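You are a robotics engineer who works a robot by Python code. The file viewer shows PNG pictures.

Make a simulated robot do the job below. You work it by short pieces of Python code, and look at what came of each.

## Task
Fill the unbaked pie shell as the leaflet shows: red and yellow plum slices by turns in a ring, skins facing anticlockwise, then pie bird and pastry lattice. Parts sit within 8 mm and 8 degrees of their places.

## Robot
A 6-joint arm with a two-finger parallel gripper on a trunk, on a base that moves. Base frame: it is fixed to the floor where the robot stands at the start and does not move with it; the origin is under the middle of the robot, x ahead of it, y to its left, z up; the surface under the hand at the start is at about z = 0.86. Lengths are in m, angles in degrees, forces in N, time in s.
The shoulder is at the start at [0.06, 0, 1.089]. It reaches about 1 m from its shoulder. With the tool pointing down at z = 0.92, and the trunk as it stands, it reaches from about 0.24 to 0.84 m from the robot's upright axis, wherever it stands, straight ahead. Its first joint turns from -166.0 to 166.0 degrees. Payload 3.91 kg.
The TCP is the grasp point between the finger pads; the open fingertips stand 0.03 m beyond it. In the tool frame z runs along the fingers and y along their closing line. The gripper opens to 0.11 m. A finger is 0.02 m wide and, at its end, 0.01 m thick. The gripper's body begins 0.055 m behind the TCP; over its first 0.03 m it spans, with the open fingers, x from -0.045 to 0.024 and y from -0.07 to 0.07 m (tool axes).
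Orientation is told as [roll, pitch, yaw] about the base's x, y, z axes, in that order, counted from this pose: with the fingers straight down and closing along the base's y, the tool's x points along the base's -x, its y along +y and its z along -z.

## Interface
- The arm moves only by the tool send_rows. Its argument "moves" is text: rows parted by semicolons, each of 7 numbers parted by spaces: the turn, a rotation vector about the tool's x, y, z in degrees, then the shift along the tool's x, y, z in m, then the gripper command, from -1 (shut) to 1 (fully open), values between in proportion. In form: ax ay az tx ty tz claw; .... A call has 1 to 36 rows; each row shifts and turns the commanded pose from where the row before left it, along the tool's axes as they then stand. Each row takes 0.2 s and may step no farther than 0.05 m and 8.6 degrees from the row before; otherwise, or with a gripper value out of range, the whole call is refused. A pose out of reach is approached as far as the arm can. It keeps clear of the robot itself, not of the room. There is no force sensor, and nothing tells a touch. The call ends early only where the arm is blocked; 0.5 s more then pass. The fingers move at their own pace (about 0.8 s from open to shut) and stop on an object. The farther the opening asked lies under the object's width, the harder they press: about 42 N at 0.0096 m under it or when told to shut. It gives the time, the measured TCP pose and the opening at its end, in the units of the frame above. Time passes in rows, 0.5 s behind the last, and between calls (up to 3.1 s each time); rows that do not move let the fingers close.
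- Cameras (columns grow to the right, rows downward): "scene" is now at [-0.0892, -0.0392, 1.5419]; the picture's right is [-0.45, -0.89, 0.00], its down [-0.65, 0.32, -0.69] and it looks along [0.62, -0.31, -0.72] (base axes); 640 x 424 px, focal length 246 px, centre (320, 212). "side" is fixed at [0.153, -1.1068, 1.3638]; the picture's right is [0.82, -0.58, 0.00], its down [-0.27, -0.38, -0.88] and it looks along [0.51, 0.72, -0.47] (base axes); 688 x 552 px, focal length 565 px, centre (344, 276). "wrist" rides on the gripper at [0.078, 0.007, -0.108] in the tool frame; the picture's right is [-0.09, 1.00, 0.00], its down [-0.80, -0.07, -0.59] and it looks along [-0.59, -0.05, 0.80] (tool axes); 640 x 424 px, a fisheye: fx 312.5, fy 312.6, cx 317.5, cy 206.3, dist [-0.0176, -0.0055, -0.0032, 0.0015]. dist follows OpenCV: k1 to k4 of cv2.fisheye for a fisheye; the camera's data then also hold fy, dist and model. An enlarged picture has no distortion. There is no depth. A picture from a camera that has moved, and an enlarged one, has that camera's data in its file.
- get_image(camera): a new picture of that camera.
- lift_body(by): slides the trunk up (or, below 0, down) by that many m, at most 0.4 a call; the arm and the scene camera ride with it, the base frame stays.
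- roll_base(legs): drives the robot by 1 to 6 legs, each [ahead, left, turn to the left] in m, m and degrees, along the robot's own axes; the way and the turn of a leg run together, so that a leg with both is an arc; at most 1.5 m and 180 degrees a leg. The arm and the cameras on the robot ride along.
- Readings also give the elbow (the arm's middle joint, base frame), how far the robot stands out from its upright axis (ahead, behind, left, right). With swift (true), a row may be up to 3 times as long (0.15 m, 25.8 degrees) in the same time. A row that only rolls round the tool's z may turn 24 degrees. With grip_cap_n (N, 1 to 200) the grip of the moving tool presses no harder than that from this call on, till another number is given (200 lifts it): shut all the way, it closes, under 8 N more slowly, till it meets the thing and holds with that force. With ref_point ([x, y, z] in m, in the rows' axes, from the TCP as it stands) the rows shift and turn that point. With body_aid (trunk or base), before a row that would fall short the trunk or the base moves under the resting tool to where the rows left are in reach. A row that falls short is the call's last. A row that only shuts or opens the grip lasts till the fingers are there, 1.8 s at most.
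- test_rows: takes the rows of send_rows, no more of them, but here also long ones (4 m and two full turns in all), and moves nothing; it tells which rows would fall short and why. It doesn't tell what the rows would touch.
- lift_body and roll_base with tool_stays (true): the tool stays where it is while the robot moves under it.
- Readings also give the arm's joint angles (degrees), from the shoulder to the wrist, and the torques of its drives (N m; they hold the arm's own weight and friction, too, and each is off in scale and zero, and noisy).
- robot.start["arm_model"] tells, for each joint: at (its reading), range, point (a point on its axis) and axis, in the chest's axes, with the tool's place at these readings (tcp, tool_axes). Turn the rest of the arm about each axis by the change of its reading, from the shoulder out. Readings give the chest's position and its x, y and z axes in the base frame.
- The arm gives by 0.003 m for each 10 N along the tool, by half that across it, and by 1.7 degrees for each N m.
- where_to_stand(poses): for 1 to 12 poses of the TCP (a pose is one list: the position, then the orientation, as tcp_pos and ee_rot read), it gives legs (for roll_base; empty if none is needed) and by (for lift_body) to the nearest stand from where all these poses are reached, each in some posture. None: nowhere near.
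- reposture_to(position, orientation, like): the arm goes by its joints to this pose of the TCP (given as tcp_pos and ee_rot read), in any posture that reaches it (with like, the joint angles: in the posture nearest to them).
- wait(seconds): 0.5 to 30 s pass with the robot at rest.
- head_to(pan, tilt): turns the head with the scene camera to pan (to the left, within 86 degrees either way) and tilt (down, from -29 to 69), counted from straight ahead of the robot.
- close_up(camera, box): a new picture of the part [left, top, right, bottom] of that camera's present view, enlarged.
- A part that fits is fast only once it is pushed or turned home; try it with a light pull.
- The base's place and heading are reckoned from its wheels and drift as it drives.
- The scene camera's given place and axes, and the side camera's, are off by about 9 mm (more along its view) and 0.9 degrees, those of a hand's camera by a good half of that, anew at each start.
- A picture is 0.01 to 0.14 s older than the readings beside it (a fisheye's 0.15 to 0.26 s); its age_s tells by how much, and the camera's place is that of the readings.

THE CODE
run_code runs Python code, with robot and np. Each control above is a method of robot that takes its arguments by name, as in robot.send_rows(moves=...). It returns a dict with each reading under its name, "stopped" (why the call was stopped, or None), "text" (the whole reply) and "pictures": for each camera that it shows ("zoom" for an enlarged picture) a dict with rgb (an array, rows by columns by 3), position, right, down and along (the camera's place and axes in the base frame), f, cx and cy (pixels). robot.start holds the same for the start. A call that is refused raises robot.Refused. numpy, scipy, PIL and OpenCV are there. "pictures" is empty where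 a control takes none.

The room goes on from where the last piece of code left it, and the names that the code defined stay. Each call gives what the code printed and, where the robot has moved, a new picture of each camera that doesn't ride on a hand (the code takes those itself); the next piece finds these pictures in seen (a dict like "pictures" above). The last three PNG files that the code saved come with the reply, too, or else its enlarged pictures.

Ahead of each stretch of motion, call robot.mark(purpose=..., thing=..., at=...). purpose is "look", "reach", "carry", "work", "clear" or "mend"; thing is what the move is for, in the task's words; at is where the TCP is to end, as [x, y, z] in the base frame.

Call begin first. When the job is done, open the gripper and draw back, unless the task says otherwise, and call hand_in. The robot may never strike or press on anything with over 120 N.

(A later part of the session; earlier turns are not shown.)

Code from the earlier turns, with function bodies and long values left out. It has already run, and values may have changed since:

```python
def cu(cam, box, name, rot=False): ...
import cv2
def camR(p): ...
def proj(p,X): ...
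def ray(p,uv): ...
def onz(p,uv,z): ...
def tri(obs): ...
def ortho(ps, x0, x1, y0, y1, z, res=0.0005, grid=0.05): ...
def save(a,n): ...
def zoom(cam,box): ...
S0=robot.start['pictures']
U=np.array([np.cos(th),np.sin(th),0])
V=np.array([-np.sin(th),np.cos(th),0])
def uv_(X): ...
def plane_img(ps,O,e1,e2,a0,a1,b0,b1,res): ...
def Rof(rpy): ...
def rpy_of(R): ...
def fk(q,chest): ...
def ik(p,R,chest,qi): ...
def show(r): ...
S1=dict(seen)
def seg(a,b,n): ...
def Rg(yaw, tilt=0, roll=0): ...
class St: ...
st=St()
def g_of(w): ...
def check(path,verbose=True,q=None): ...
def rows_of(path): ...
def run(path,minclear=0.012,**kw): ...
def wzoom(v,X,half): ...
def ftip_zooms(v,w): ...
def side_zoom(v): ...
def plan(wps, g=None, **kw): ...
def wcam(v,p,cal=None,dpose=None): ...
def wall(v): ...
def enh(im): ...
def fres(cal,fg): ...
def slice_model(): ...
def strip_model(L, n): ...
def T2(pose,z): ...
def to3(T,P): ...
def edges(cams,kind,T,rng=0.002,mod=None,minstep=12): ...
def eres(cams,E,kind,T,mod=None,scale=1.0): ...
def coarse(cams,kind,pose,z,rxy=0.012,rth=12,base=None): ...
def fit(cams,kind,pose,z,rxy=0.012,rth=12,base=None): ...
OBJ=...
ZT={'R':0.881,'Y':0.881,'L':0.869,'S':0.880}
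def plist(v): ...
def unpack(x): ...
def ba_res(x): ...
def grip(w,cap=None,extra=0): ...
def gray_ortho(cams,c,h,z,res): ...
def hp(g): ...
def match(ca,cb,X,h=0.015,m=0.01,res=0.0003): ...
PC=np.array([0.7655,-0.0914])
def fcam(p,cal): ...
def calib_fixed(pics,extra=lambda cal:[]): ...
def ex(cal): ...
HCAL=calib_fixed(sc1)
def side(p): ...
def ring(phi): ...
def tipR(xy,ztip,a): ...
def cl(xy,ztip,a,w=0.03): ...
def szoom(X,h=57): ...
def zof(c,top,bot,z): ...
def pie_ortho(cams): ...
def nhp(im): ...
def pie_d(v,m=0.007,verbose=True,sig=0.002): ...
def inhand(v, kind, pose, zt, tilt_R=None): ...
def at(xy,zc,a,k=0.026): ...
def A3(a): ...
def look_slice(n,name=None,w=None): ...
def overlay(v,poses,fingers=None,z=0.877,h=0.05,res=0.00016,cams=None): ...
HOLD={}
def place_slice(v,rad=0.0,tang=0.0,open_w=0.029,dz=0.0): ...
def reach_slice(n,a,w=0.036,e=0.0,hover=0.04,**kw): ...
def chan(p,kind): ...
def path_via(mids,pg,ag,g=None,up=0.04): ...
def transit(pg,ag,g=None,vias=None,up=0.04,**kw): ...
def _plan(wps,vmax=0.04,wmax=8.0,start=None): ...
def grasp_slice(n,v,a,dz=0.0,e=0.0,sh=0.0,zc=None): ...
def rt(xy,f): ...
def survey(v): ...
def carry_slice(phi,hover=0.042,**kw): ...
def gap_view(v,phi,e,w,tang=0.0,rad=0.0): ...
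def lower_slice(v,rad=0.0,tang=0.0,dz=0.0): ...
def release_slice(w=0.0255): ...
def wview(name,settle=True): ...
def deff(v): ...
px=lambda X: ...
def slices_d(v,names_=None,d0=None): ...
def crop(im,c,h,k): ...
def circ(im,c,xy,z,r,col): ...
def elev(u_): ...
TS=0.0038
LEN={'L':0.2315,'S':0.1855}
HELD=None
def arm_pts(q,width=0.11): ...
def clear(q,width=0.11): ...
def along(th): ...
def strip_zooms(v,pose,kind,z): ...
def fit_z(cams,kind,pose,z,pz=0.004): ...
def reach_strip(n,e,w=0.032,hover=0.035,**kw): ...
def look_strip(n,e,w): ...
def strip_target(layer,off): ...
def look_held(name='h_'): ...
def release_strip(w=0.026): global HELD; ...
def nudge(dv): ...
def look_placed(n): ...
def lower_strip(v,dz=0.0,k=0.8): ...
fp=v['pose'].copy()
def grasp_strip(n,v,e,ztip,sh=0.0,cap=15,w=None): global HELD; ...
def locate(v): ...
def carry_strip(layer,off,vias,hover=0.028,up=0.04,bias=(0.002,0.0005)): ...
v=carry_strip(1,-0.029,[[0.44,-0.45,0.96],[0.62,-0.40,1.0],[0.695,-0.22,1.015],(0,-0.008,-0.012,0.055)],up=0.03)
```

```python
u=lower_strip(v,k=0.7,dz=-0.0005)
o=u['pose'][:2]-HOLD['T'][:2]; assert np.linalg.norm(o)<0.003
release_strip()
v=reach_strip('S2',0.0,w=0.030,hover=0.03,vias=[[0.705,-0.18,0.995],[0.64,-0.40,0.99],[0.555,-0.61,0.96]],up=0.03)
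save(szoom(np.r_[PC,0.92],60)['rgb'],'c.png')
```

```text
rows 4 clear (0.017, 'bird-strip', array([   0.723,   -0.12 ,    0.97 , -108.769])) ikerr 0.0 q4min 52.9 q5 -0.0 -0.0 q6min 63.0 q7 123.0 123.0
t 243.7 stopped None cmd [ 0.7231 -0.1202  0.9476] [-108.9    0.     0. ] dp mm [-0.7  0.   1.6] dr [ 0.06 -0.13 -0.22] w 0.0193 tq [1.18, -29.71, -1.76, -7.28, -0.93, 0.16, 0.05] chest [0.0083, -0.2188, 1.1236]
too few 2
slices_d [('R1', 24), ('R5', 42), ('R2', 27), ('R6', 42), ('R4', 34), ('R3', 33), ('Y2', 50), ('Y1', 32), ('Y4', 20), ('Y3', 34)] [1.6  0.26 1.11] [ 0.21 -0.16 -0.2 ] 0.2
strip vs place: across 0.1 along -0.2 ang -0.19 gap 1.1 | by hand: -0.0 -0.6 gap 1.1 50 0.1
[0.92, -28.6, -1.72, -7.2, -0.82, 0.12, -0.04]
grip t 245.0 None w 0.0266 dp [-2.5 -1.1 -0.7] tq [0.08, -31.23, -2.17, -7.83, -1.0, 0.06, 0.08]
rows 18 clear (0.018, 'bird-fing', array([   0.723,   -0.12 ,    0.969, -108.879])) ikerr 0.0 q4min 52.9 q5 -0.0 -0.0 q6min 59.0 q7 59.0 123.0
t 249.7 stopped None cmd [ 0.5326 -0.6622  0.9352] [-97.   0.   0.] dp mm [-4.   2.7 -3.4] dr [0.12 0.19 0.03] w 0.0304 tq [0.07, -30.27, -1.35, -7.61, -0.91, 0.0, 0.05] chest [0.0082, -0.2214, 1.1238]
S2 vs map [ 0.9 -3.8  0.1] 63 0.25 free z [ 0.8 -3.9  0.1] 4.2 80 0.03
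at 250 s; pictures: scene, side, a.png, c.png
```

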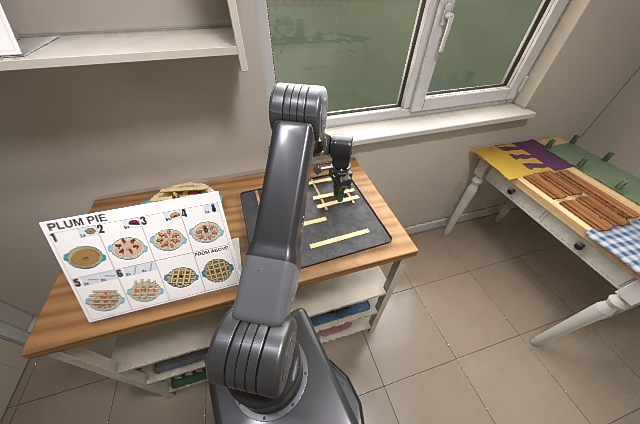

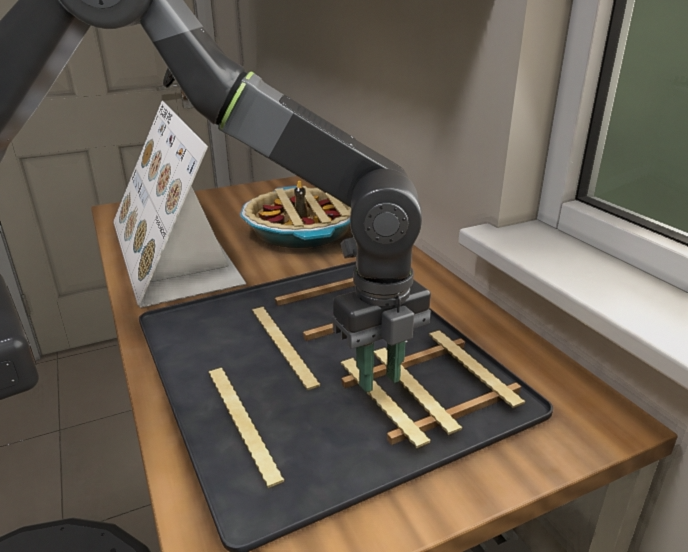

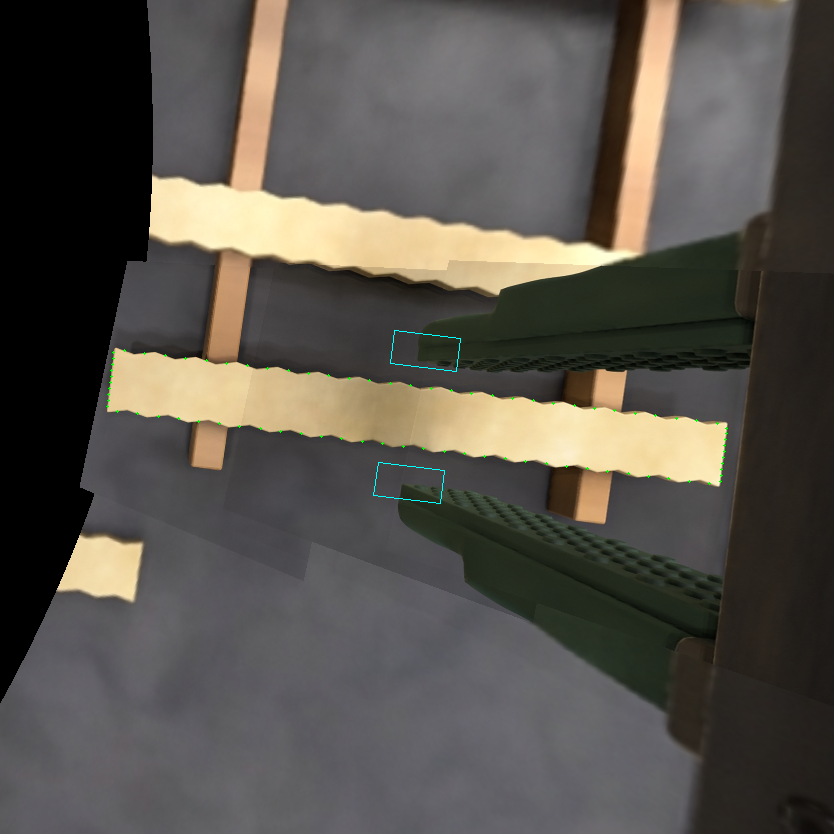

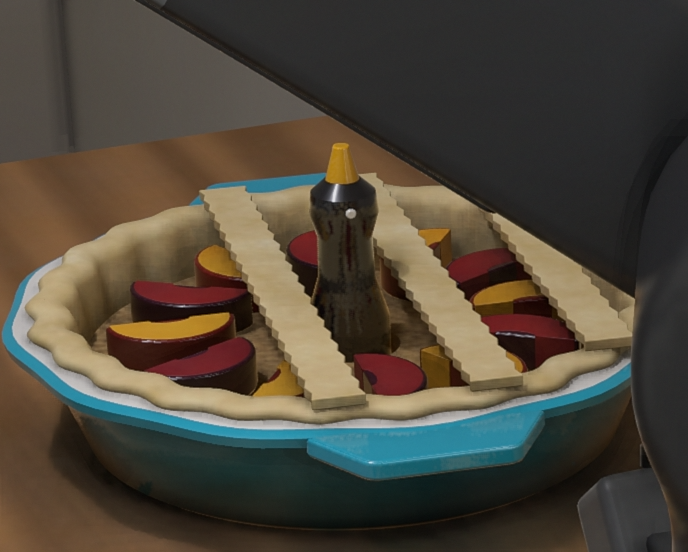

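```python
v['pose'][:2]=0.6*v['pose'][:2]+0.4*(np.array(OBJ['S2'][:2])+[-0.0015,-0.001])
grasp_strip('S2',v,0.0,0.879-TS-0.0008)
v=carry_strip(1,-0.078,[[0.56,-0.61,0.965],[0.65,-0.38,0.995],[0.675,-0.17,1.0],(0,-0.006,-0.018,0.042)],up=0.03)
```

```text
rows 3 clear (0.245, 'upper', array([  0.532,  -0.665,   0.904, -96.977])) ikerr 0.0 q4min 58.5 q5 -0.0 -0.0 q6min 56.0 q7 59.0 59.0
t 251.2 stopped None cmd [ 0.5325 -0.6649  0.9044] [-97.   0.   0.] dp mm [-3.8  0.9 -0.7] dr [ 0.12  0.19 -0.02] w 0.0304 tq [0.12, -29.63, -2.28, -7.46, -0.84, 0.02, 0.16] chest [0.0082, -0.2215, 1.1238]
grip t 252.9 None w 0.0192 dp [-3.7  0.5 -0.5] tq [0.27, -28.83, -2.22, -7.67, -0.88, 0.15, 0.09]
in hand e -0.5 lat -0.0 dth 0.03, top below TCP 23.7 48 0.04
rows 19 clear (0.05, 'bird-fing', array([ 6.89000e-01, -7.10000e-02,  9.78000e-01, -1.09096e+02])) ikerr 0.0 q4min 58.4 q5 -0.0 -0.0 q6min 58.0 q7 59.0 129.0
t 257.8 stopped None cmd [ 0.6898 -0.0664  0.9731] [-109.2    0.     0. ] dp mm [-2.4 -2.1  1.8] dr [-0.18  0.38  0.13] w 0.0192 tq [0.57, -29.18, -1.79, -7.67, -0.94, -0.02, -0.11] chest [0.0082, -0.2188, 1.1241]
too few 5
slices_d [('R1', 44), ('R5', 27), ('R2', 55), ('R4', 31), ('R3', 37), ('Y2', 22), ('Y1', 29), ('Y4', 30), ('Y3', 35)] [ 1.28 -1.83  0.2 ] [-0.02  0.05  0.15] 0.21
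strip vs place: across 0.1 along -2.6 ang 0.24 gap 28.0 | by hand: 0.1 -2.4 gap 28.2 31 0.04
at 258 s; pictures: scene, side, b.png, a.png, c.png
```

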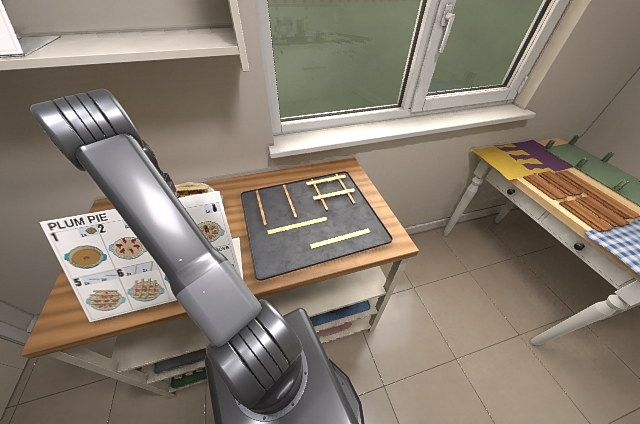

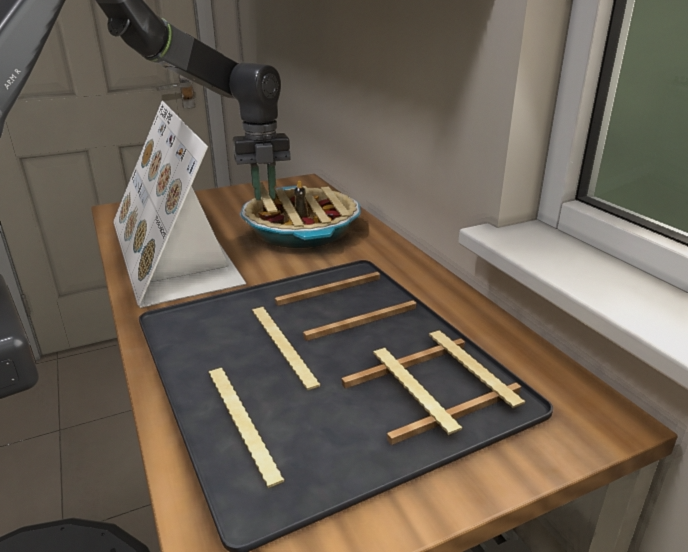

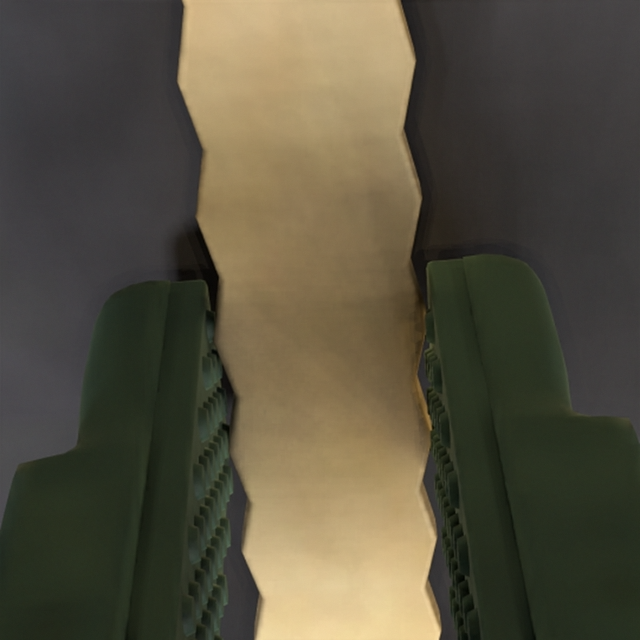

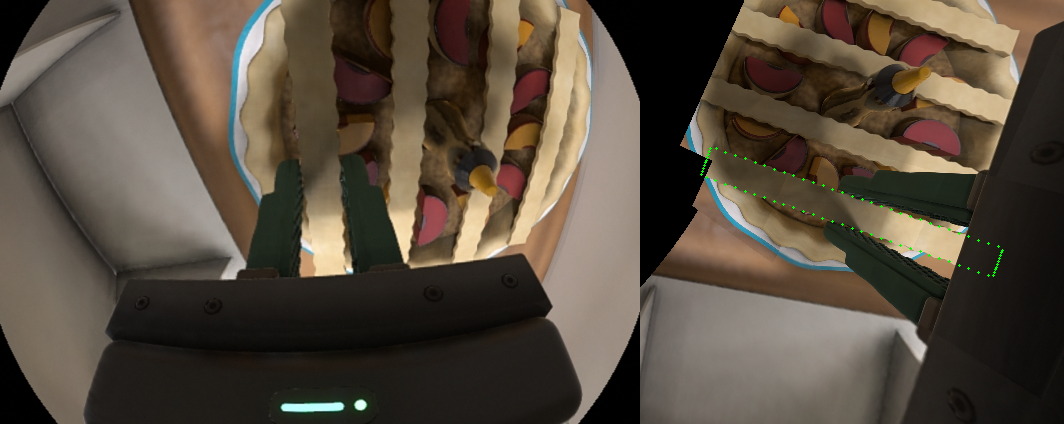

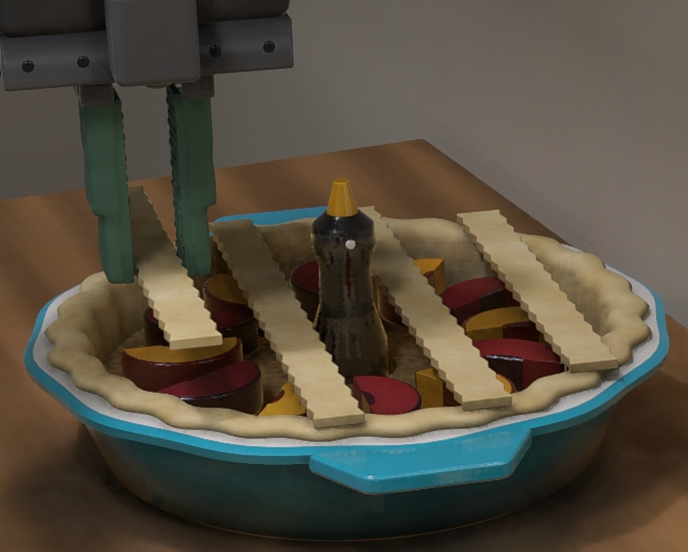

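```python
u=lower_strip(v,k=0.7,dz=0.0)
o=u['pose'][:2]-HOLD['T'][:2]; assert np.linalg.norm(o)<0.003
release_strip()
v=reach_strip('S3',0.0,w=0.031,hover=0.03,vias=[[0.68,-0.13,0.995],[0.65,-0.40,0.99],[0.595,-0.62,0.96]],up=0.03)
save(szoom(np.r_[PC,0.92],60)['rgb'],'c.png')
```

```text
rows 4 clear (0.031, 'bird-body', array([ 6.90000e-01, -6.50000e-02,  9.46000e-01, -1.09395e+02])) ikerr 0.0 q4min 58.4 q5 -0.0 -0.0 q6min 60.0 q7 129.0 129.0
t 259.6 stopped None cmd [ 0.6903 -0.0647  0.9456] [-109.4    0.     0. ] dp mm [-0.3 -0.9  1.1] dr [ 0.03  0.09 -0.01] w 0.0192 tq [0.93, -28.47, -1.58, -8.02, -0.94, -0.06, 0.03] chest [0.0082, -0.2188, 1.1242]
too few 4
slices_d [('R1', 33), ('R5', 23), ('R2', 57), ('R4', 31), ('R3', 38), ('Y1', 32), ('Y4', 29), ('Y3', 31)] [ 1.84 -1.27 -0.82] [ 0.06 -0.16  0.1 ] 0.19
strip vs place: across 0.4 along 0.3 ang 0.08 gap -0.2 | by hand: 0.4 0.1 gap -0.3 47 0.1
[-0.3, -29.59, -1.71, -7.99, -0.94, 0.19, -0.01]
grip t 260.7 None w 0.0265 dp [-0.5 -0.7  1.3] tq [-0.23, -29.41, -1.86, -7.86, -0.87, 0.04, -0.05]
rows 19 clear (0.037, 'bird-fing', array([ 6.90000e-01, -6.50000e-02,  9.67000e-01, -1.09395e+02])) ikerr 0.0 q4min 48.1 q5 -0.0 -0.0 q6min 60.0 q7 64.0 129.0
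t 265.6 stopped None cmd [ 0.582  -0.6692  0.9352] [-99.3   0.    0. ] dp mm [-1.7 -0.4  0.3] dr [ 0.23  0.16 -0.5 ] w 0.0314 tq [0.23, -30.73, -1.92, -8.47, -0.88, 0.25, -0.1] chest [0.0087, -0.2213, 1.1245]
S3 vs map [ 0.  -2.6  0.1] 79 0.22 free z [ 0.2 -1.8  0.1] 1.5 75 0.03
at 266 s; pictures: scene, side, a.png, c.png
```

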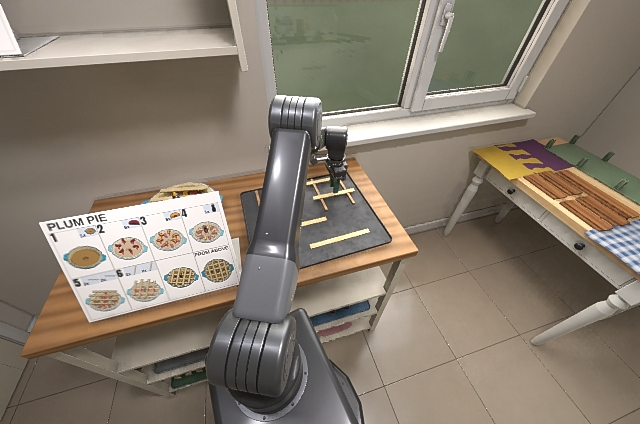

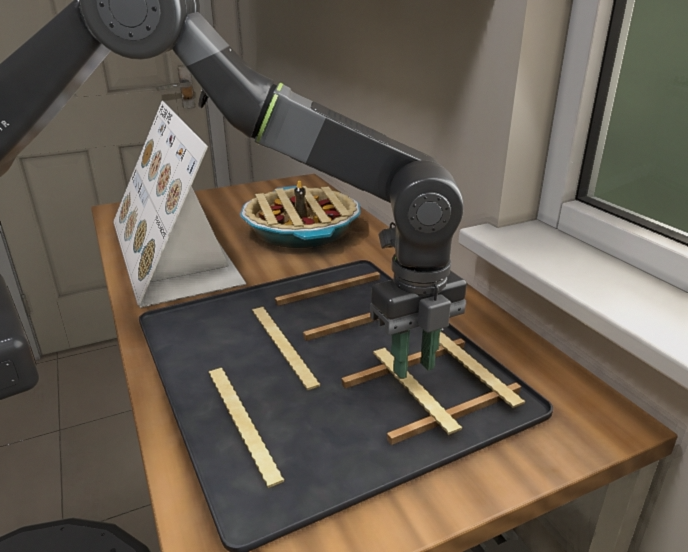

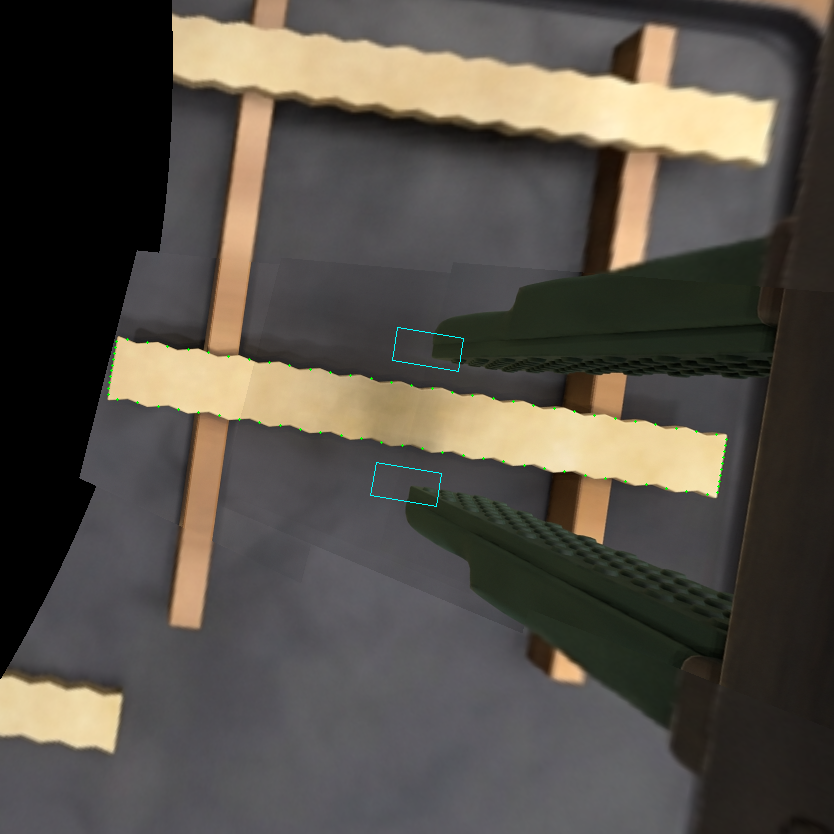

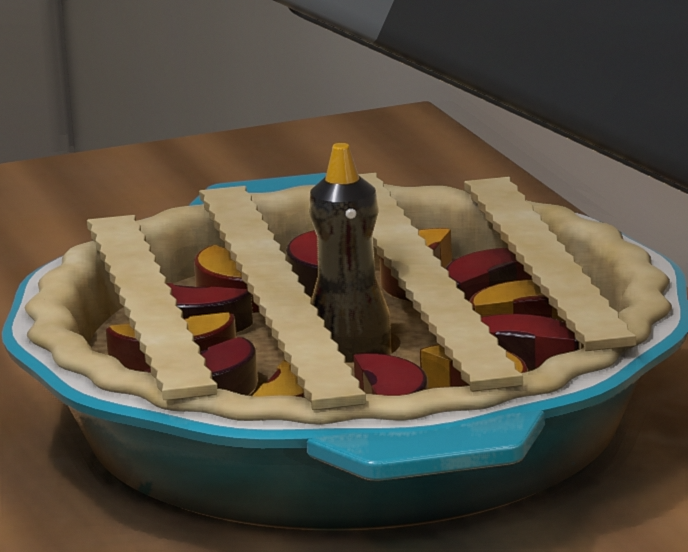

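```python
ZC=0.9180
grasp_strip('S3',v,0.0,0.879-TS-0.0012)
v=carry_strip(2,0.078,[[0.61,-0.61,0.965],[0.71,-0.36,1.015],[0.762,-0.14,1.035],[0.783,-0.045,1.028]],up=0.03,bias=(0.0012,0.0005))
```

```text
rows 3 clear (0.221, 'upper', array([  0.582,  -0.671,   0.904, -99.167])) ikerr 0.0 q4min 47.7 q5 -0.0 -0.0 q6min 63.0 q7 64.0 64.0
t 267.1 stopped None cmd [ 0.5822 -0.671   0.904 ] [-99.2   0.    0. ] dp mm [-3.3  0.   0. ] dr [ 0.26  0.36 -0.23] w 0.0314 tq [-0.4, -32.48, -1.35, -8.0, -0.91, 0.05, -0.06] chest [0.0087, -0.2214, 1.1246]
grip t 268.8 None w 0.0193 dp [-2.2 -0.6 -2. ] tq [0.33, -30.69, -1.76, -8.76, -0.79, 0.17, 0.07]
in hand e 0.6 lat -0.0 dth 0.08, top below TCP 23.6 51 0.03
rows 22 clear (0.028, 'bird-fing', array([  0.776,  -0.076,   1.032, -29.622])) ikerr 0.0 q4min 24.5 q5 -0.0 -0.0 q6min 64.0 q7 40.0 64.0
t 274.3 stopped None cmd [ 0.7896 -0.0181  0.9772] [-19.3   0.    0. ] dp mm [-1.5 -1.8  1.1] dr [ 0.23  0.34 -0.32] w 0.0193 tq [0.86, -34.39, -1.33, -9.21, -0.87, -0.01, -0.01] chest [0.0082, -0.2184, 1.1243]
too few 5
slices_d [('R1', 42), ('R5', 33), ('R2', 24), ('R6', 27), ('R4', 30), ('R3', 16), ('Y2', 34), ('Y1', 27), ('Y4', 16), ('Y3', 35)] [ 0.36 -0.6   3.07] [ 0.56 -0.01 -0.23] 0.19
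strip vs place: across -1.3 along 0.3 ang -0.08 gap 30.3 | by hand: -1.3 0.4 gap 31.1 32 0.04
at 275 s; pictures: scene, side, b.png, a.png, c.png
```

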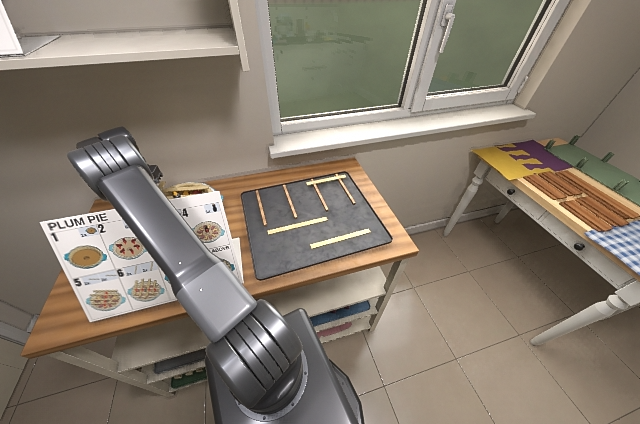

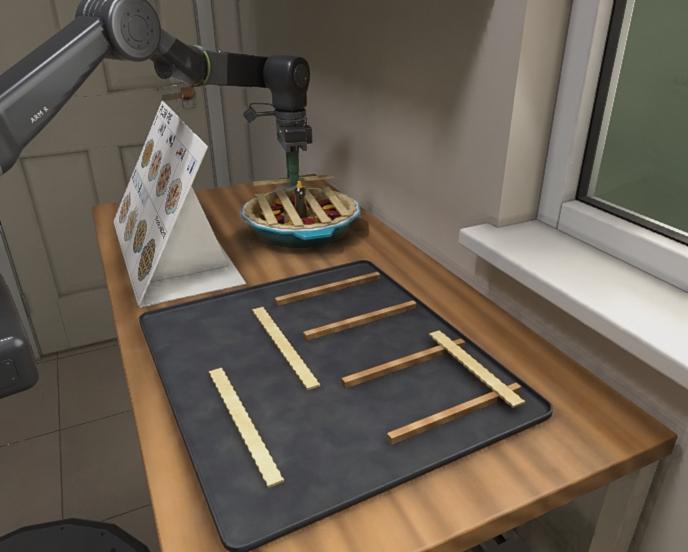

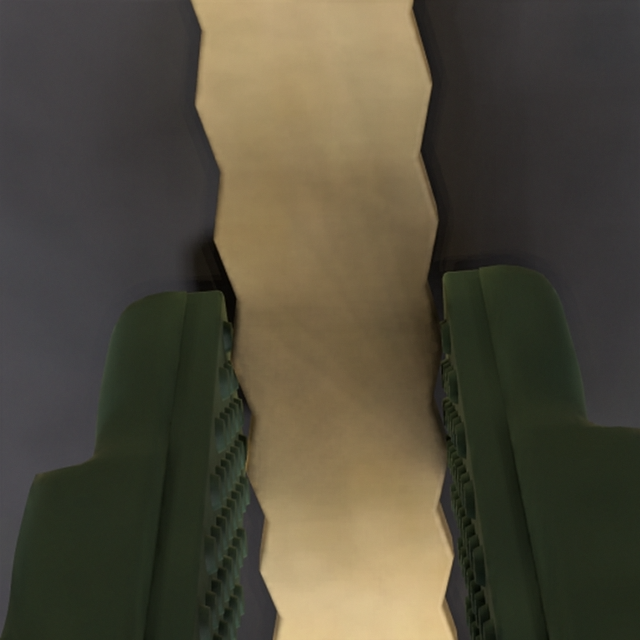

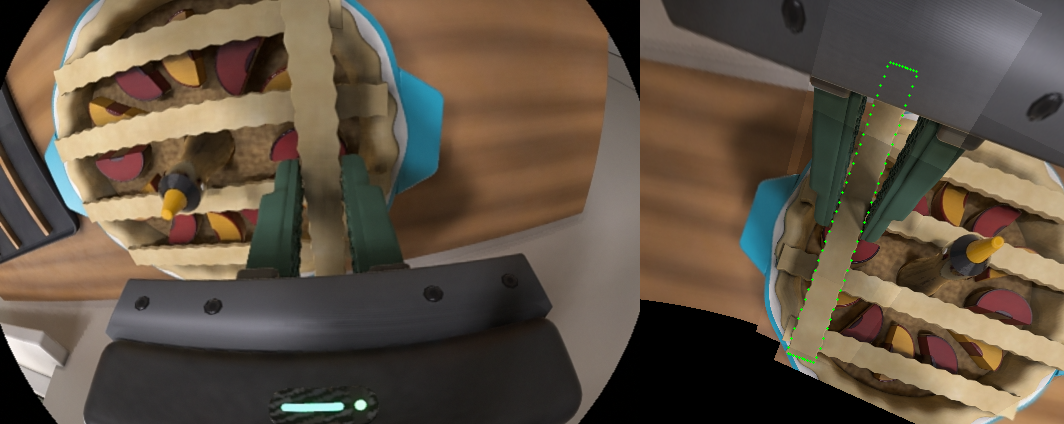

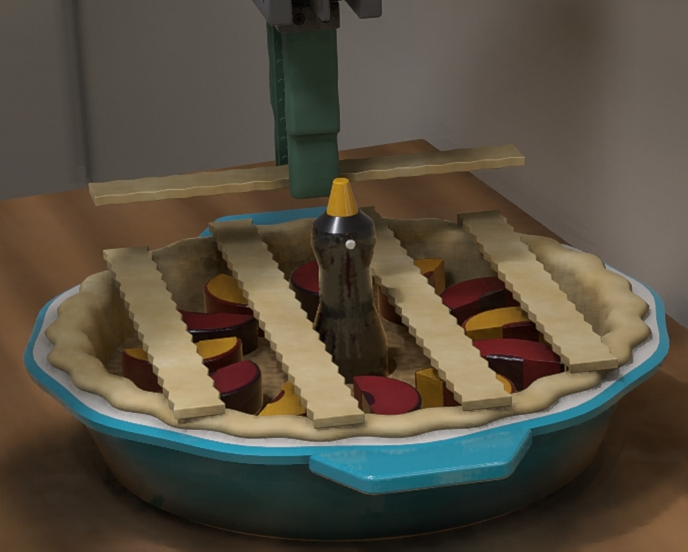

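```python
u=lower_strip(v,k=0.7,dz=0.0)
save(szoom(np.r_[HOLD['T'][:2],0.925],50)['rgb'],'b.png')
```

```text
rows 4 clear (0.034, 'bird-body', array([ 7.9000e-01, -1.7000e-02,  9.5000e-01, -1.9223e+01])) ikerr 0.0 q4min 24.5 q5 -0.0 -0.0 q6min 79.0 q7 40.0 40.0
t 275.9 stopped None cmd [ 0.7901 -0.0173  0.9497] [-19.2   0.    0. ] dp mm [ 0.3 -2.5  0.4] dr [ 0.13  0.38 -0.38] w 0.0193 tq [0.54, -33.46, -1.67, -9.07, -0.95, 0.15, 0.0] chest [0.0083, -0.2184, 1.1244]
too few 3
slices_d [('R1', 44), ('R5', 27), ('R2', 24), ('R6', 27), ('R4', 29), ('Y2', 33), ('Y1', 21), ('Y4', 17), ('Y3', 34)] [ 1.79 -0.87  1.99] [ 0.42 -0.01 -0.27] 0.2
strip vs place: across -0.0 along -1.3 ang 0.04 gap 2.0 | by hand: -0.2 -1.2 gap 2.5 52 0.08
[-0.23, -33.13, -1.45, -9.71, -0.93, 0.12, 0.09]
at 276 s; pictures: scene, side, a.png, c.png, b.png
```

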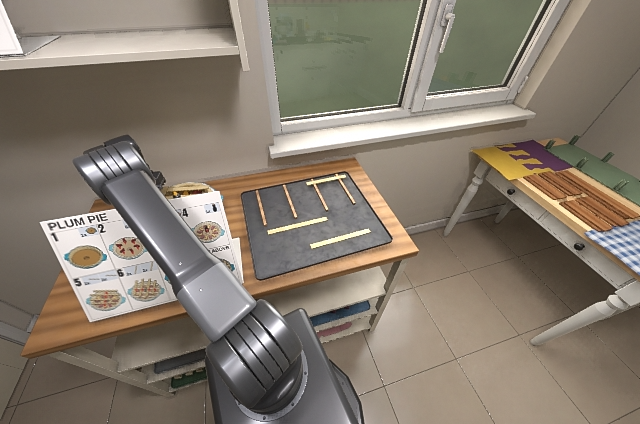

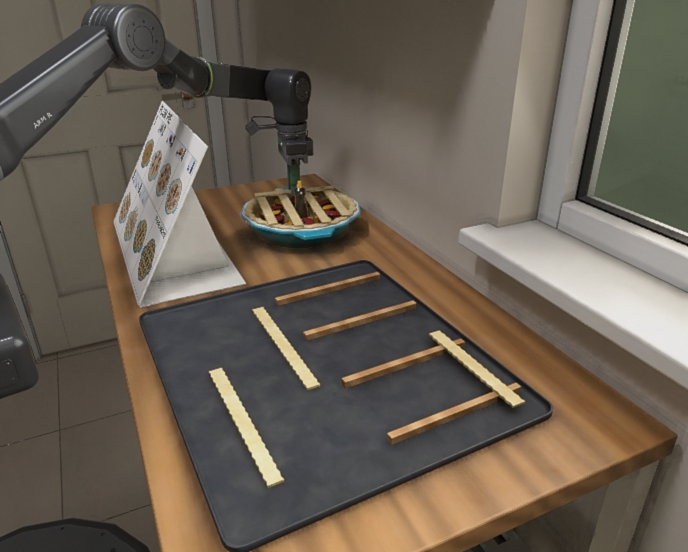

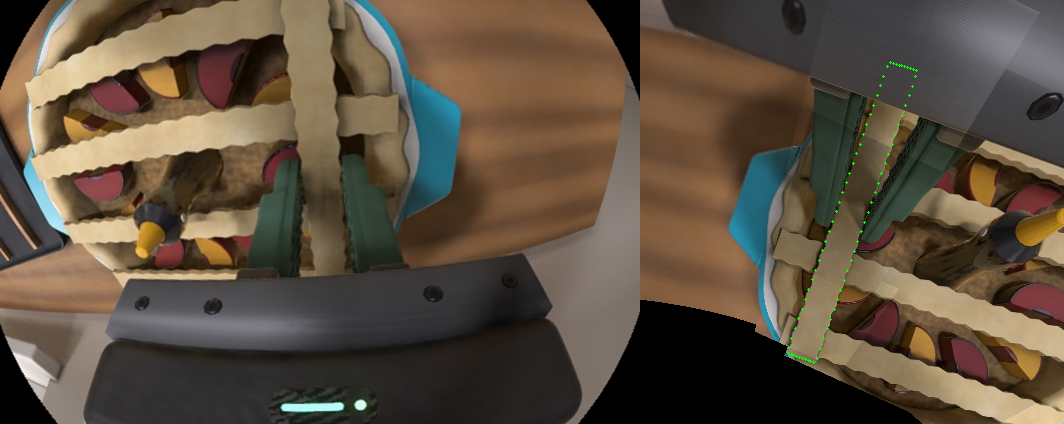

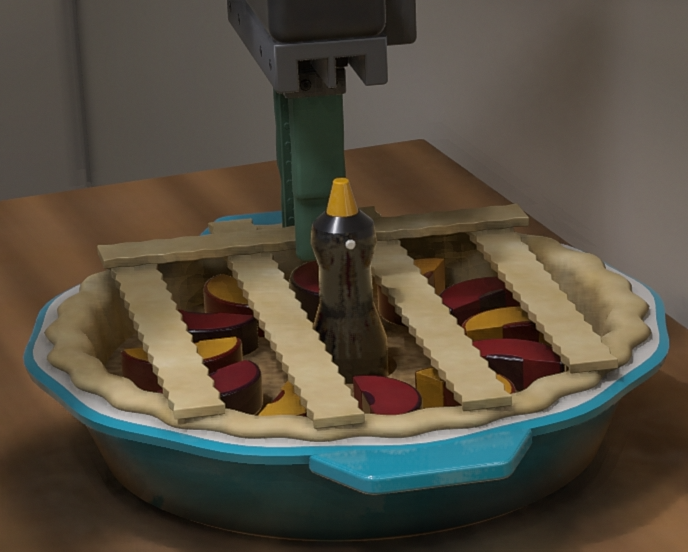

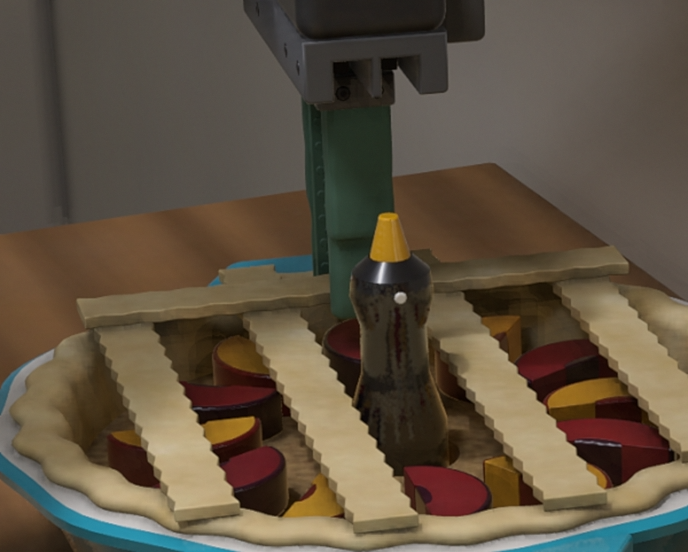

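```python
release_strip()
v=reach_strip('L4',0.0535,w=0.029,hover=0.03,vias=[[0.78,-0.06,1.035],[0.69,-0.30,1.015],[0.56,-0.405,0.965]],up=0.05)
save(szoom(np.r_[PC,0.92],60)['rgb'],'c.png')
```

```text
grip t 277.1 None w 0.0261 dp [ 0.6 -2.4  0.1] tq [0.37, -34.37, -1.8, -9.26, -1.14, 0.0, 0.0]
rows 18 clear (0.03, 'bird-fing', array([  0.762,  -0.123,   1.033, -37.204])) ikerr 0.0 q4min 23.4 q5 -0.0 -0.0 q6min 38.0 q7 40.0 83.0
t 281.8 stopped None cmd [ 0.5072 -0.411   0.9231] [-98.8   0.    0. ] dp mm [-2.9 -1.5  0.1] dr [ 0.18 -0.13  0.02] w 0.0291 tq [-0.11, -22.53, -1.35, -5.56, -0.77, 0.08, 0.07] chest [0.0074, -0.2213, 1.1245]
L4 vs map [-0.1 -1.   0.2] 64 0.05 free z [-0.1 -0.9  0.2] 0.3 64 0.03
at 282 s; pictures: scene, side, a.png, c.png
```

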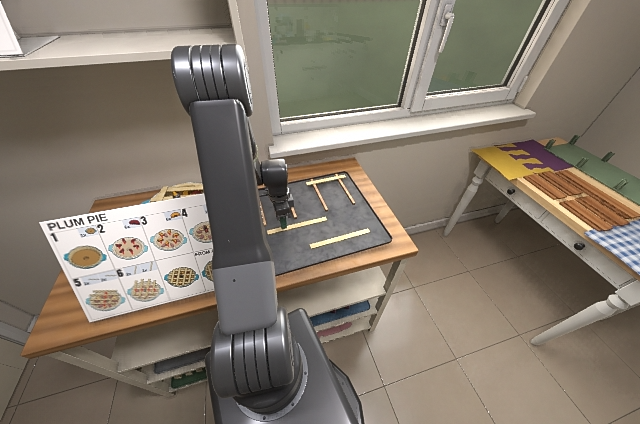

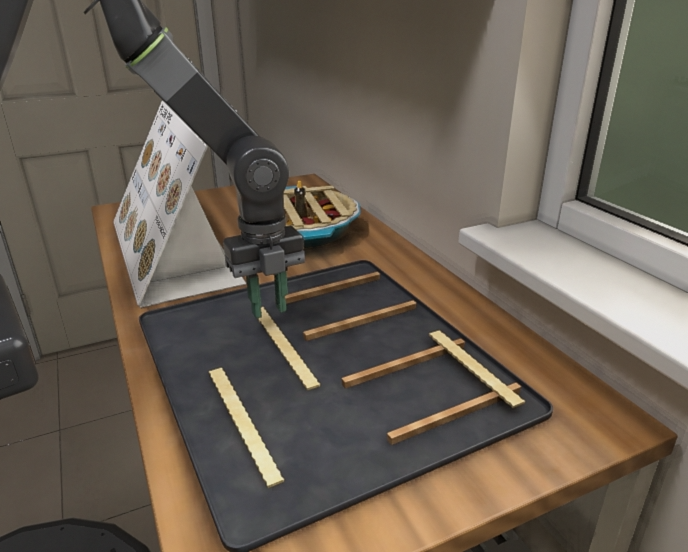

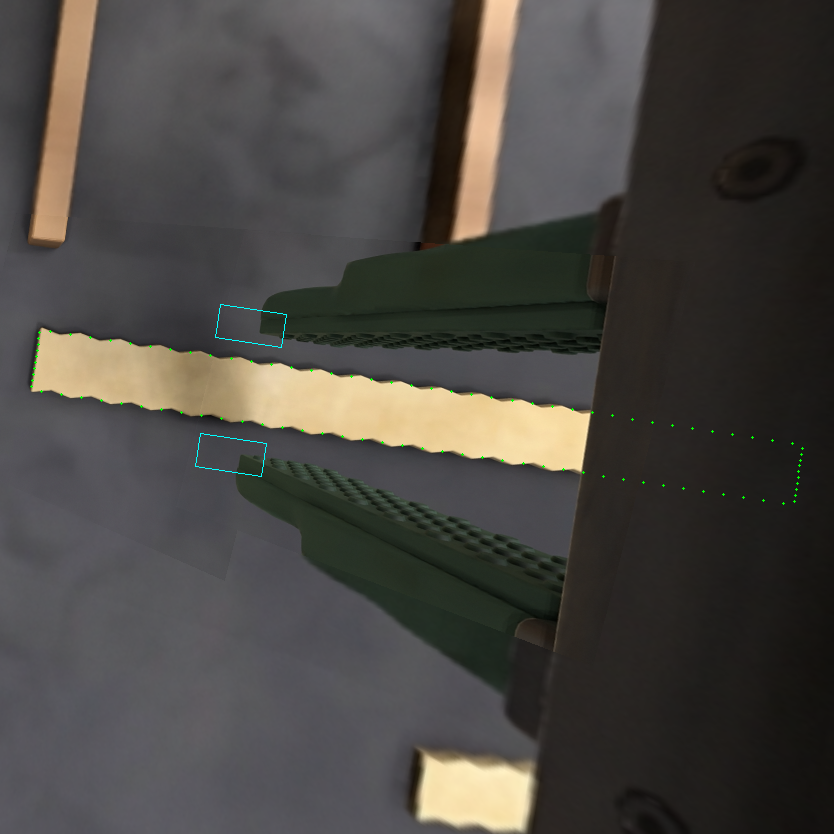

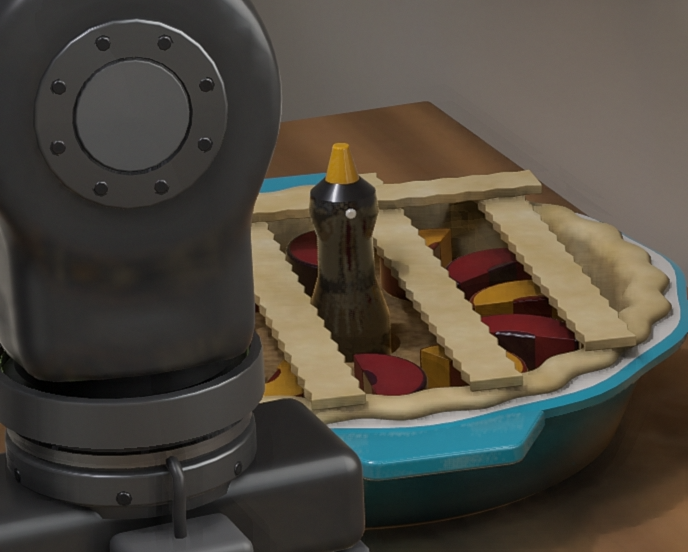

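```python
sill,e_=tri([(side(S0['side']),(459.5,229)),(fcam(S1['scene'],HCAL),(269,149.5))]); print('sill corner',sill,e_,uv_(sill))
grasp_strip('L4',v,0.0535,0.8631-0.0003,cap=20)
T_,zb=strip_target(2,0.029); pp=np.r_[T_[:2]+0.0535*along(T_[2]),0.952]
vias=[[0.56,-0.405,0.965],[0.665,-0.29,1.015],[0.708,-0.14,1.038],[0.724,-0.052,1.03]]
P=path_via(vias,pp+[0,0,0.028],(-19.2,0),up=0.03)
ends=np.array([w[:3]+Rg(*w[3:6])@np.array([-0.17,0,0.028]) for w in P]); print(np.array([uv_(x) for x in ends])[::2])
dmin=min(np.hypot(max(sill@U-x@U,0),max(x@V-sill@V,0)) for x in ends); print('to sill',dmin)
assert dmin>0.025
v=carry_strip(2,0.029,vias,up=0.03,bias=(0.001,-0.0003))
```

```text
sill corner [ 0.84911972 -0.48780271  0.98409829] [np.float64(0.008808094287189133), np.float64(0.008808094287188888)] [ 0.918 -0.341  0.984]
rows 3 clear (0.06, 'fore', array([  0.507,  -0.412,   0.893, -98.601])) ikerr 0.0 q4min 92.4 q5 -0.0 -0.0 q6min 35.0 q7 83.0 83.0
t 283.2 stopped None cmd [ 0.5069 -0.4119  0.8928] [-98.6   0.    0. ] dp mm [-0.7 -0.3  1.4] dr [ 0.2  -0.03 -0.2 ] w 0.0291 tq [-0.57, -21.6, -1.45, -5.22, -0.51, -0.2, 0.03] chest [0.0073, -0.2213, 1.1246]
grip t 284.7 None w 0.0193 dp [-0.8 -0.2  1.5] tq [1.05, -22.79, -2.1, -4.41, -0.45, 0.0, 0.03]
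in hand e 54.6 lat 0.3 dth -0.29, top below TCP 26.3 51 0.03
[[ 0.571 -0.493  0.886]
 [ 0.649 -0.475  0.936]
 [ 0.732 -0.416  0.965]
 [ 0.792 -0.334  0.984]
 [ 0.835 -0.238  0.999]
 [ 0.862 -0.136  1.009]
 [ 0.878 -0.033  1.008]
 [ 0.888  0.036  0.976]
 [ 0.89   0.045  0.952]]
to sill 0.11523650369509741
rows 17 clear (0.013, 'bird-strip', array([  0.724,  -0.047,   1.004, -21.684])) ikerr 0.0 q4min 46.9 q5 -0.0 -0.0 q6min 37.0 q7 39.0 83.0
t 289.2 stopped None cmd [ 0.7226 -0.0456  0.9799] [-18.9   0.    0. ] dp mm [-2.6  1.7 -1.7] dr [ 0.    0.32 -0.19] w 0.0192 tq [1.08, -31.54, -2.03, -7.97, -0.99, -0.05, 0.01] chest [0.0085, -0.2185, 1.124]
too few 2
slices_d [('R1', 52), ('R6', 17), ('Y2', 43), ('Y1', 15), ('Y4', 11)] [ 1.36  1.73 -1.96] [-0.1  -0.02 -0.34] 0.26
strip vs place: across 1.8 along 0.3 ang -0.07 gap 25.9 | by hand: 2.0 0.3 gap 26.0 45 0.05
at 290 s; pictures: scene, side, b.png, a.png, c.png
```

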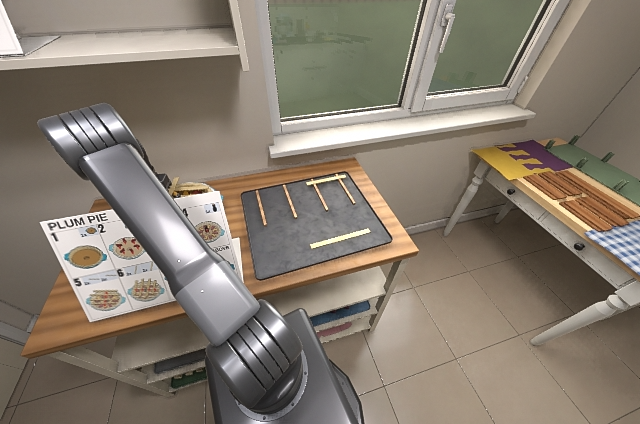

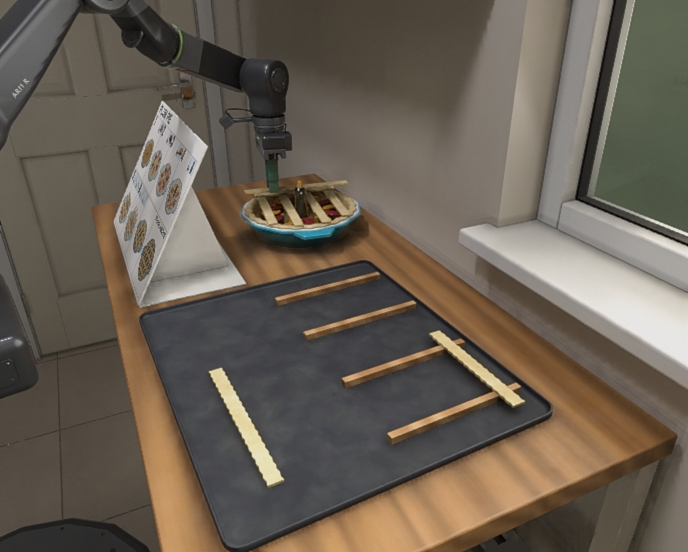

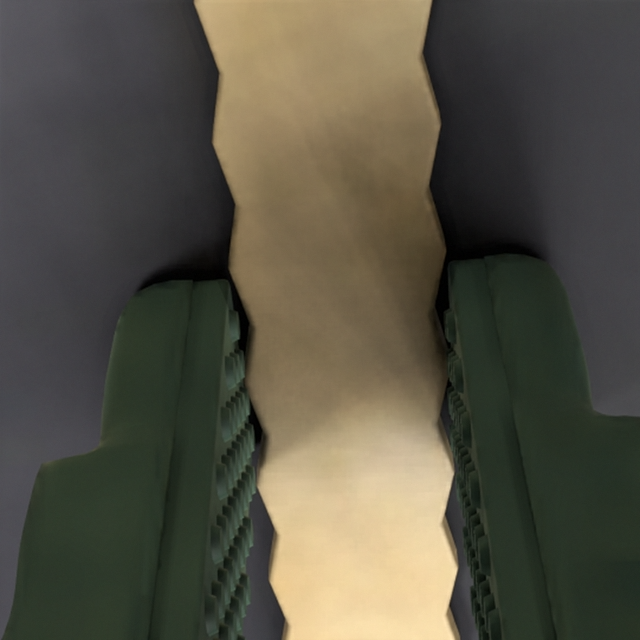

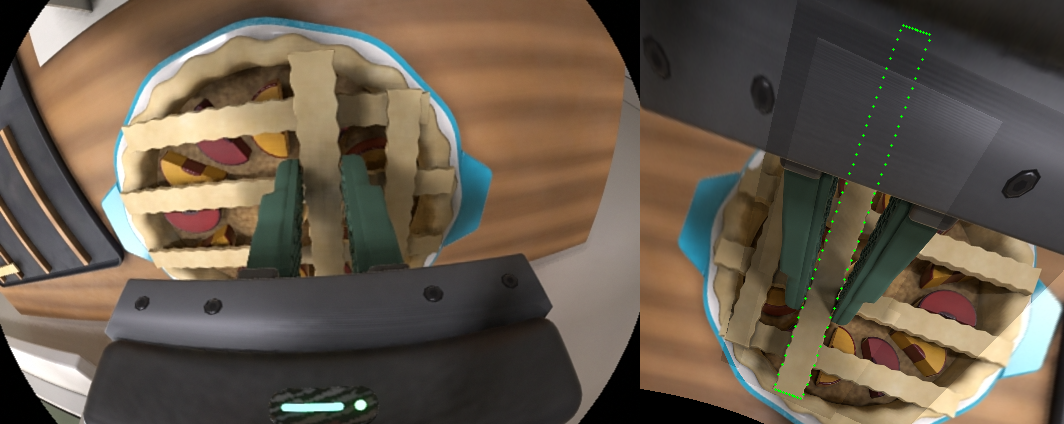

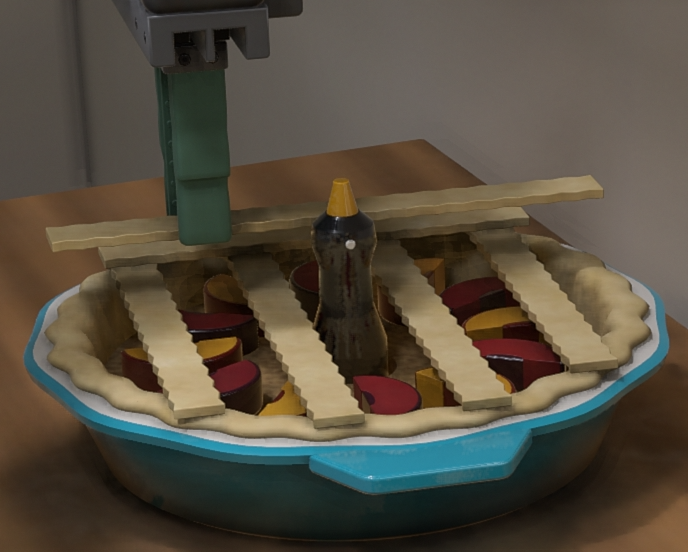

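```python
u=lower_strip(v,k=0.7,dz=0.0)
im=ortho(wall(u),PC[0]-0.16,PC[0]+0.08,PC[1]-0.17,PC[1]+0.17,ZC+2*TS,0.0003,0)
px=lambda X: np.c_[(PC[1]+0.17-X[:,1])/0.0003,(PC[0]+0.08-X[:,0])/0.0003].round().astype(np.int32)
for L_,o_,k_ in ((1,-0.078,'S'),(1,-0.029,'L'),(2,0.078,'S'),(2,0.029,'L')):
    T_,zb=strip_target(L_,o_); hl=LEN[k_]/2
    X=to3(T2(T_,zb+TS),np.array([[-.009,-hl],[.009,-hl],[.009,hl],[-.009,hl]])); c0_=wall(u)[0]; X=onz(c0_,proj(c0_,X),ZC+2*TS)
    cv2.polylines(im,[px(X)],True,(0,255,0),1)
save(im,'b.png')
```

```text
rows 4 clear (0.014, 'bird-strip', array([  0.722,  -0.047,   0.965, -18.858])) ikerr 0.0 q4min 48.8 q5 -0.0 -0.0 q6min 66.0 q7 39.0 39.0
t 290.9 stopped None cmd [ 0.7224 -0.0469  0.9524] [-18.9   0.    0. ] dp mm [-2.1  1.1  1.3] dr [-0.03  0.22 -0.24] w 0.0192 tq [0.55, -29.57, -1.87, -8.77, -0.91, 0.12, -0.04] chest [0.0084, -0.2185, 1.1241]
too few 1
slices_d [('R1', 58), ('R6', 18), ('Y2', 32), ('Y1', 21), ('Y4', 12)] [ 1.07  0.42 -1.53] [-0.26 -1.4  -0.53] 0.21
strip vs place: across -0.5 along -0.3 ang -0.10 gap -0.4 | by hand: -0.6 -0.1 gap -1.0 52 0.1
[-0.01, -30.55, -1.17, -8.59, -0.89, 0.26, 0.06]
at 291 s; pictures: scene, side, a.png, c.png, b.png
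```

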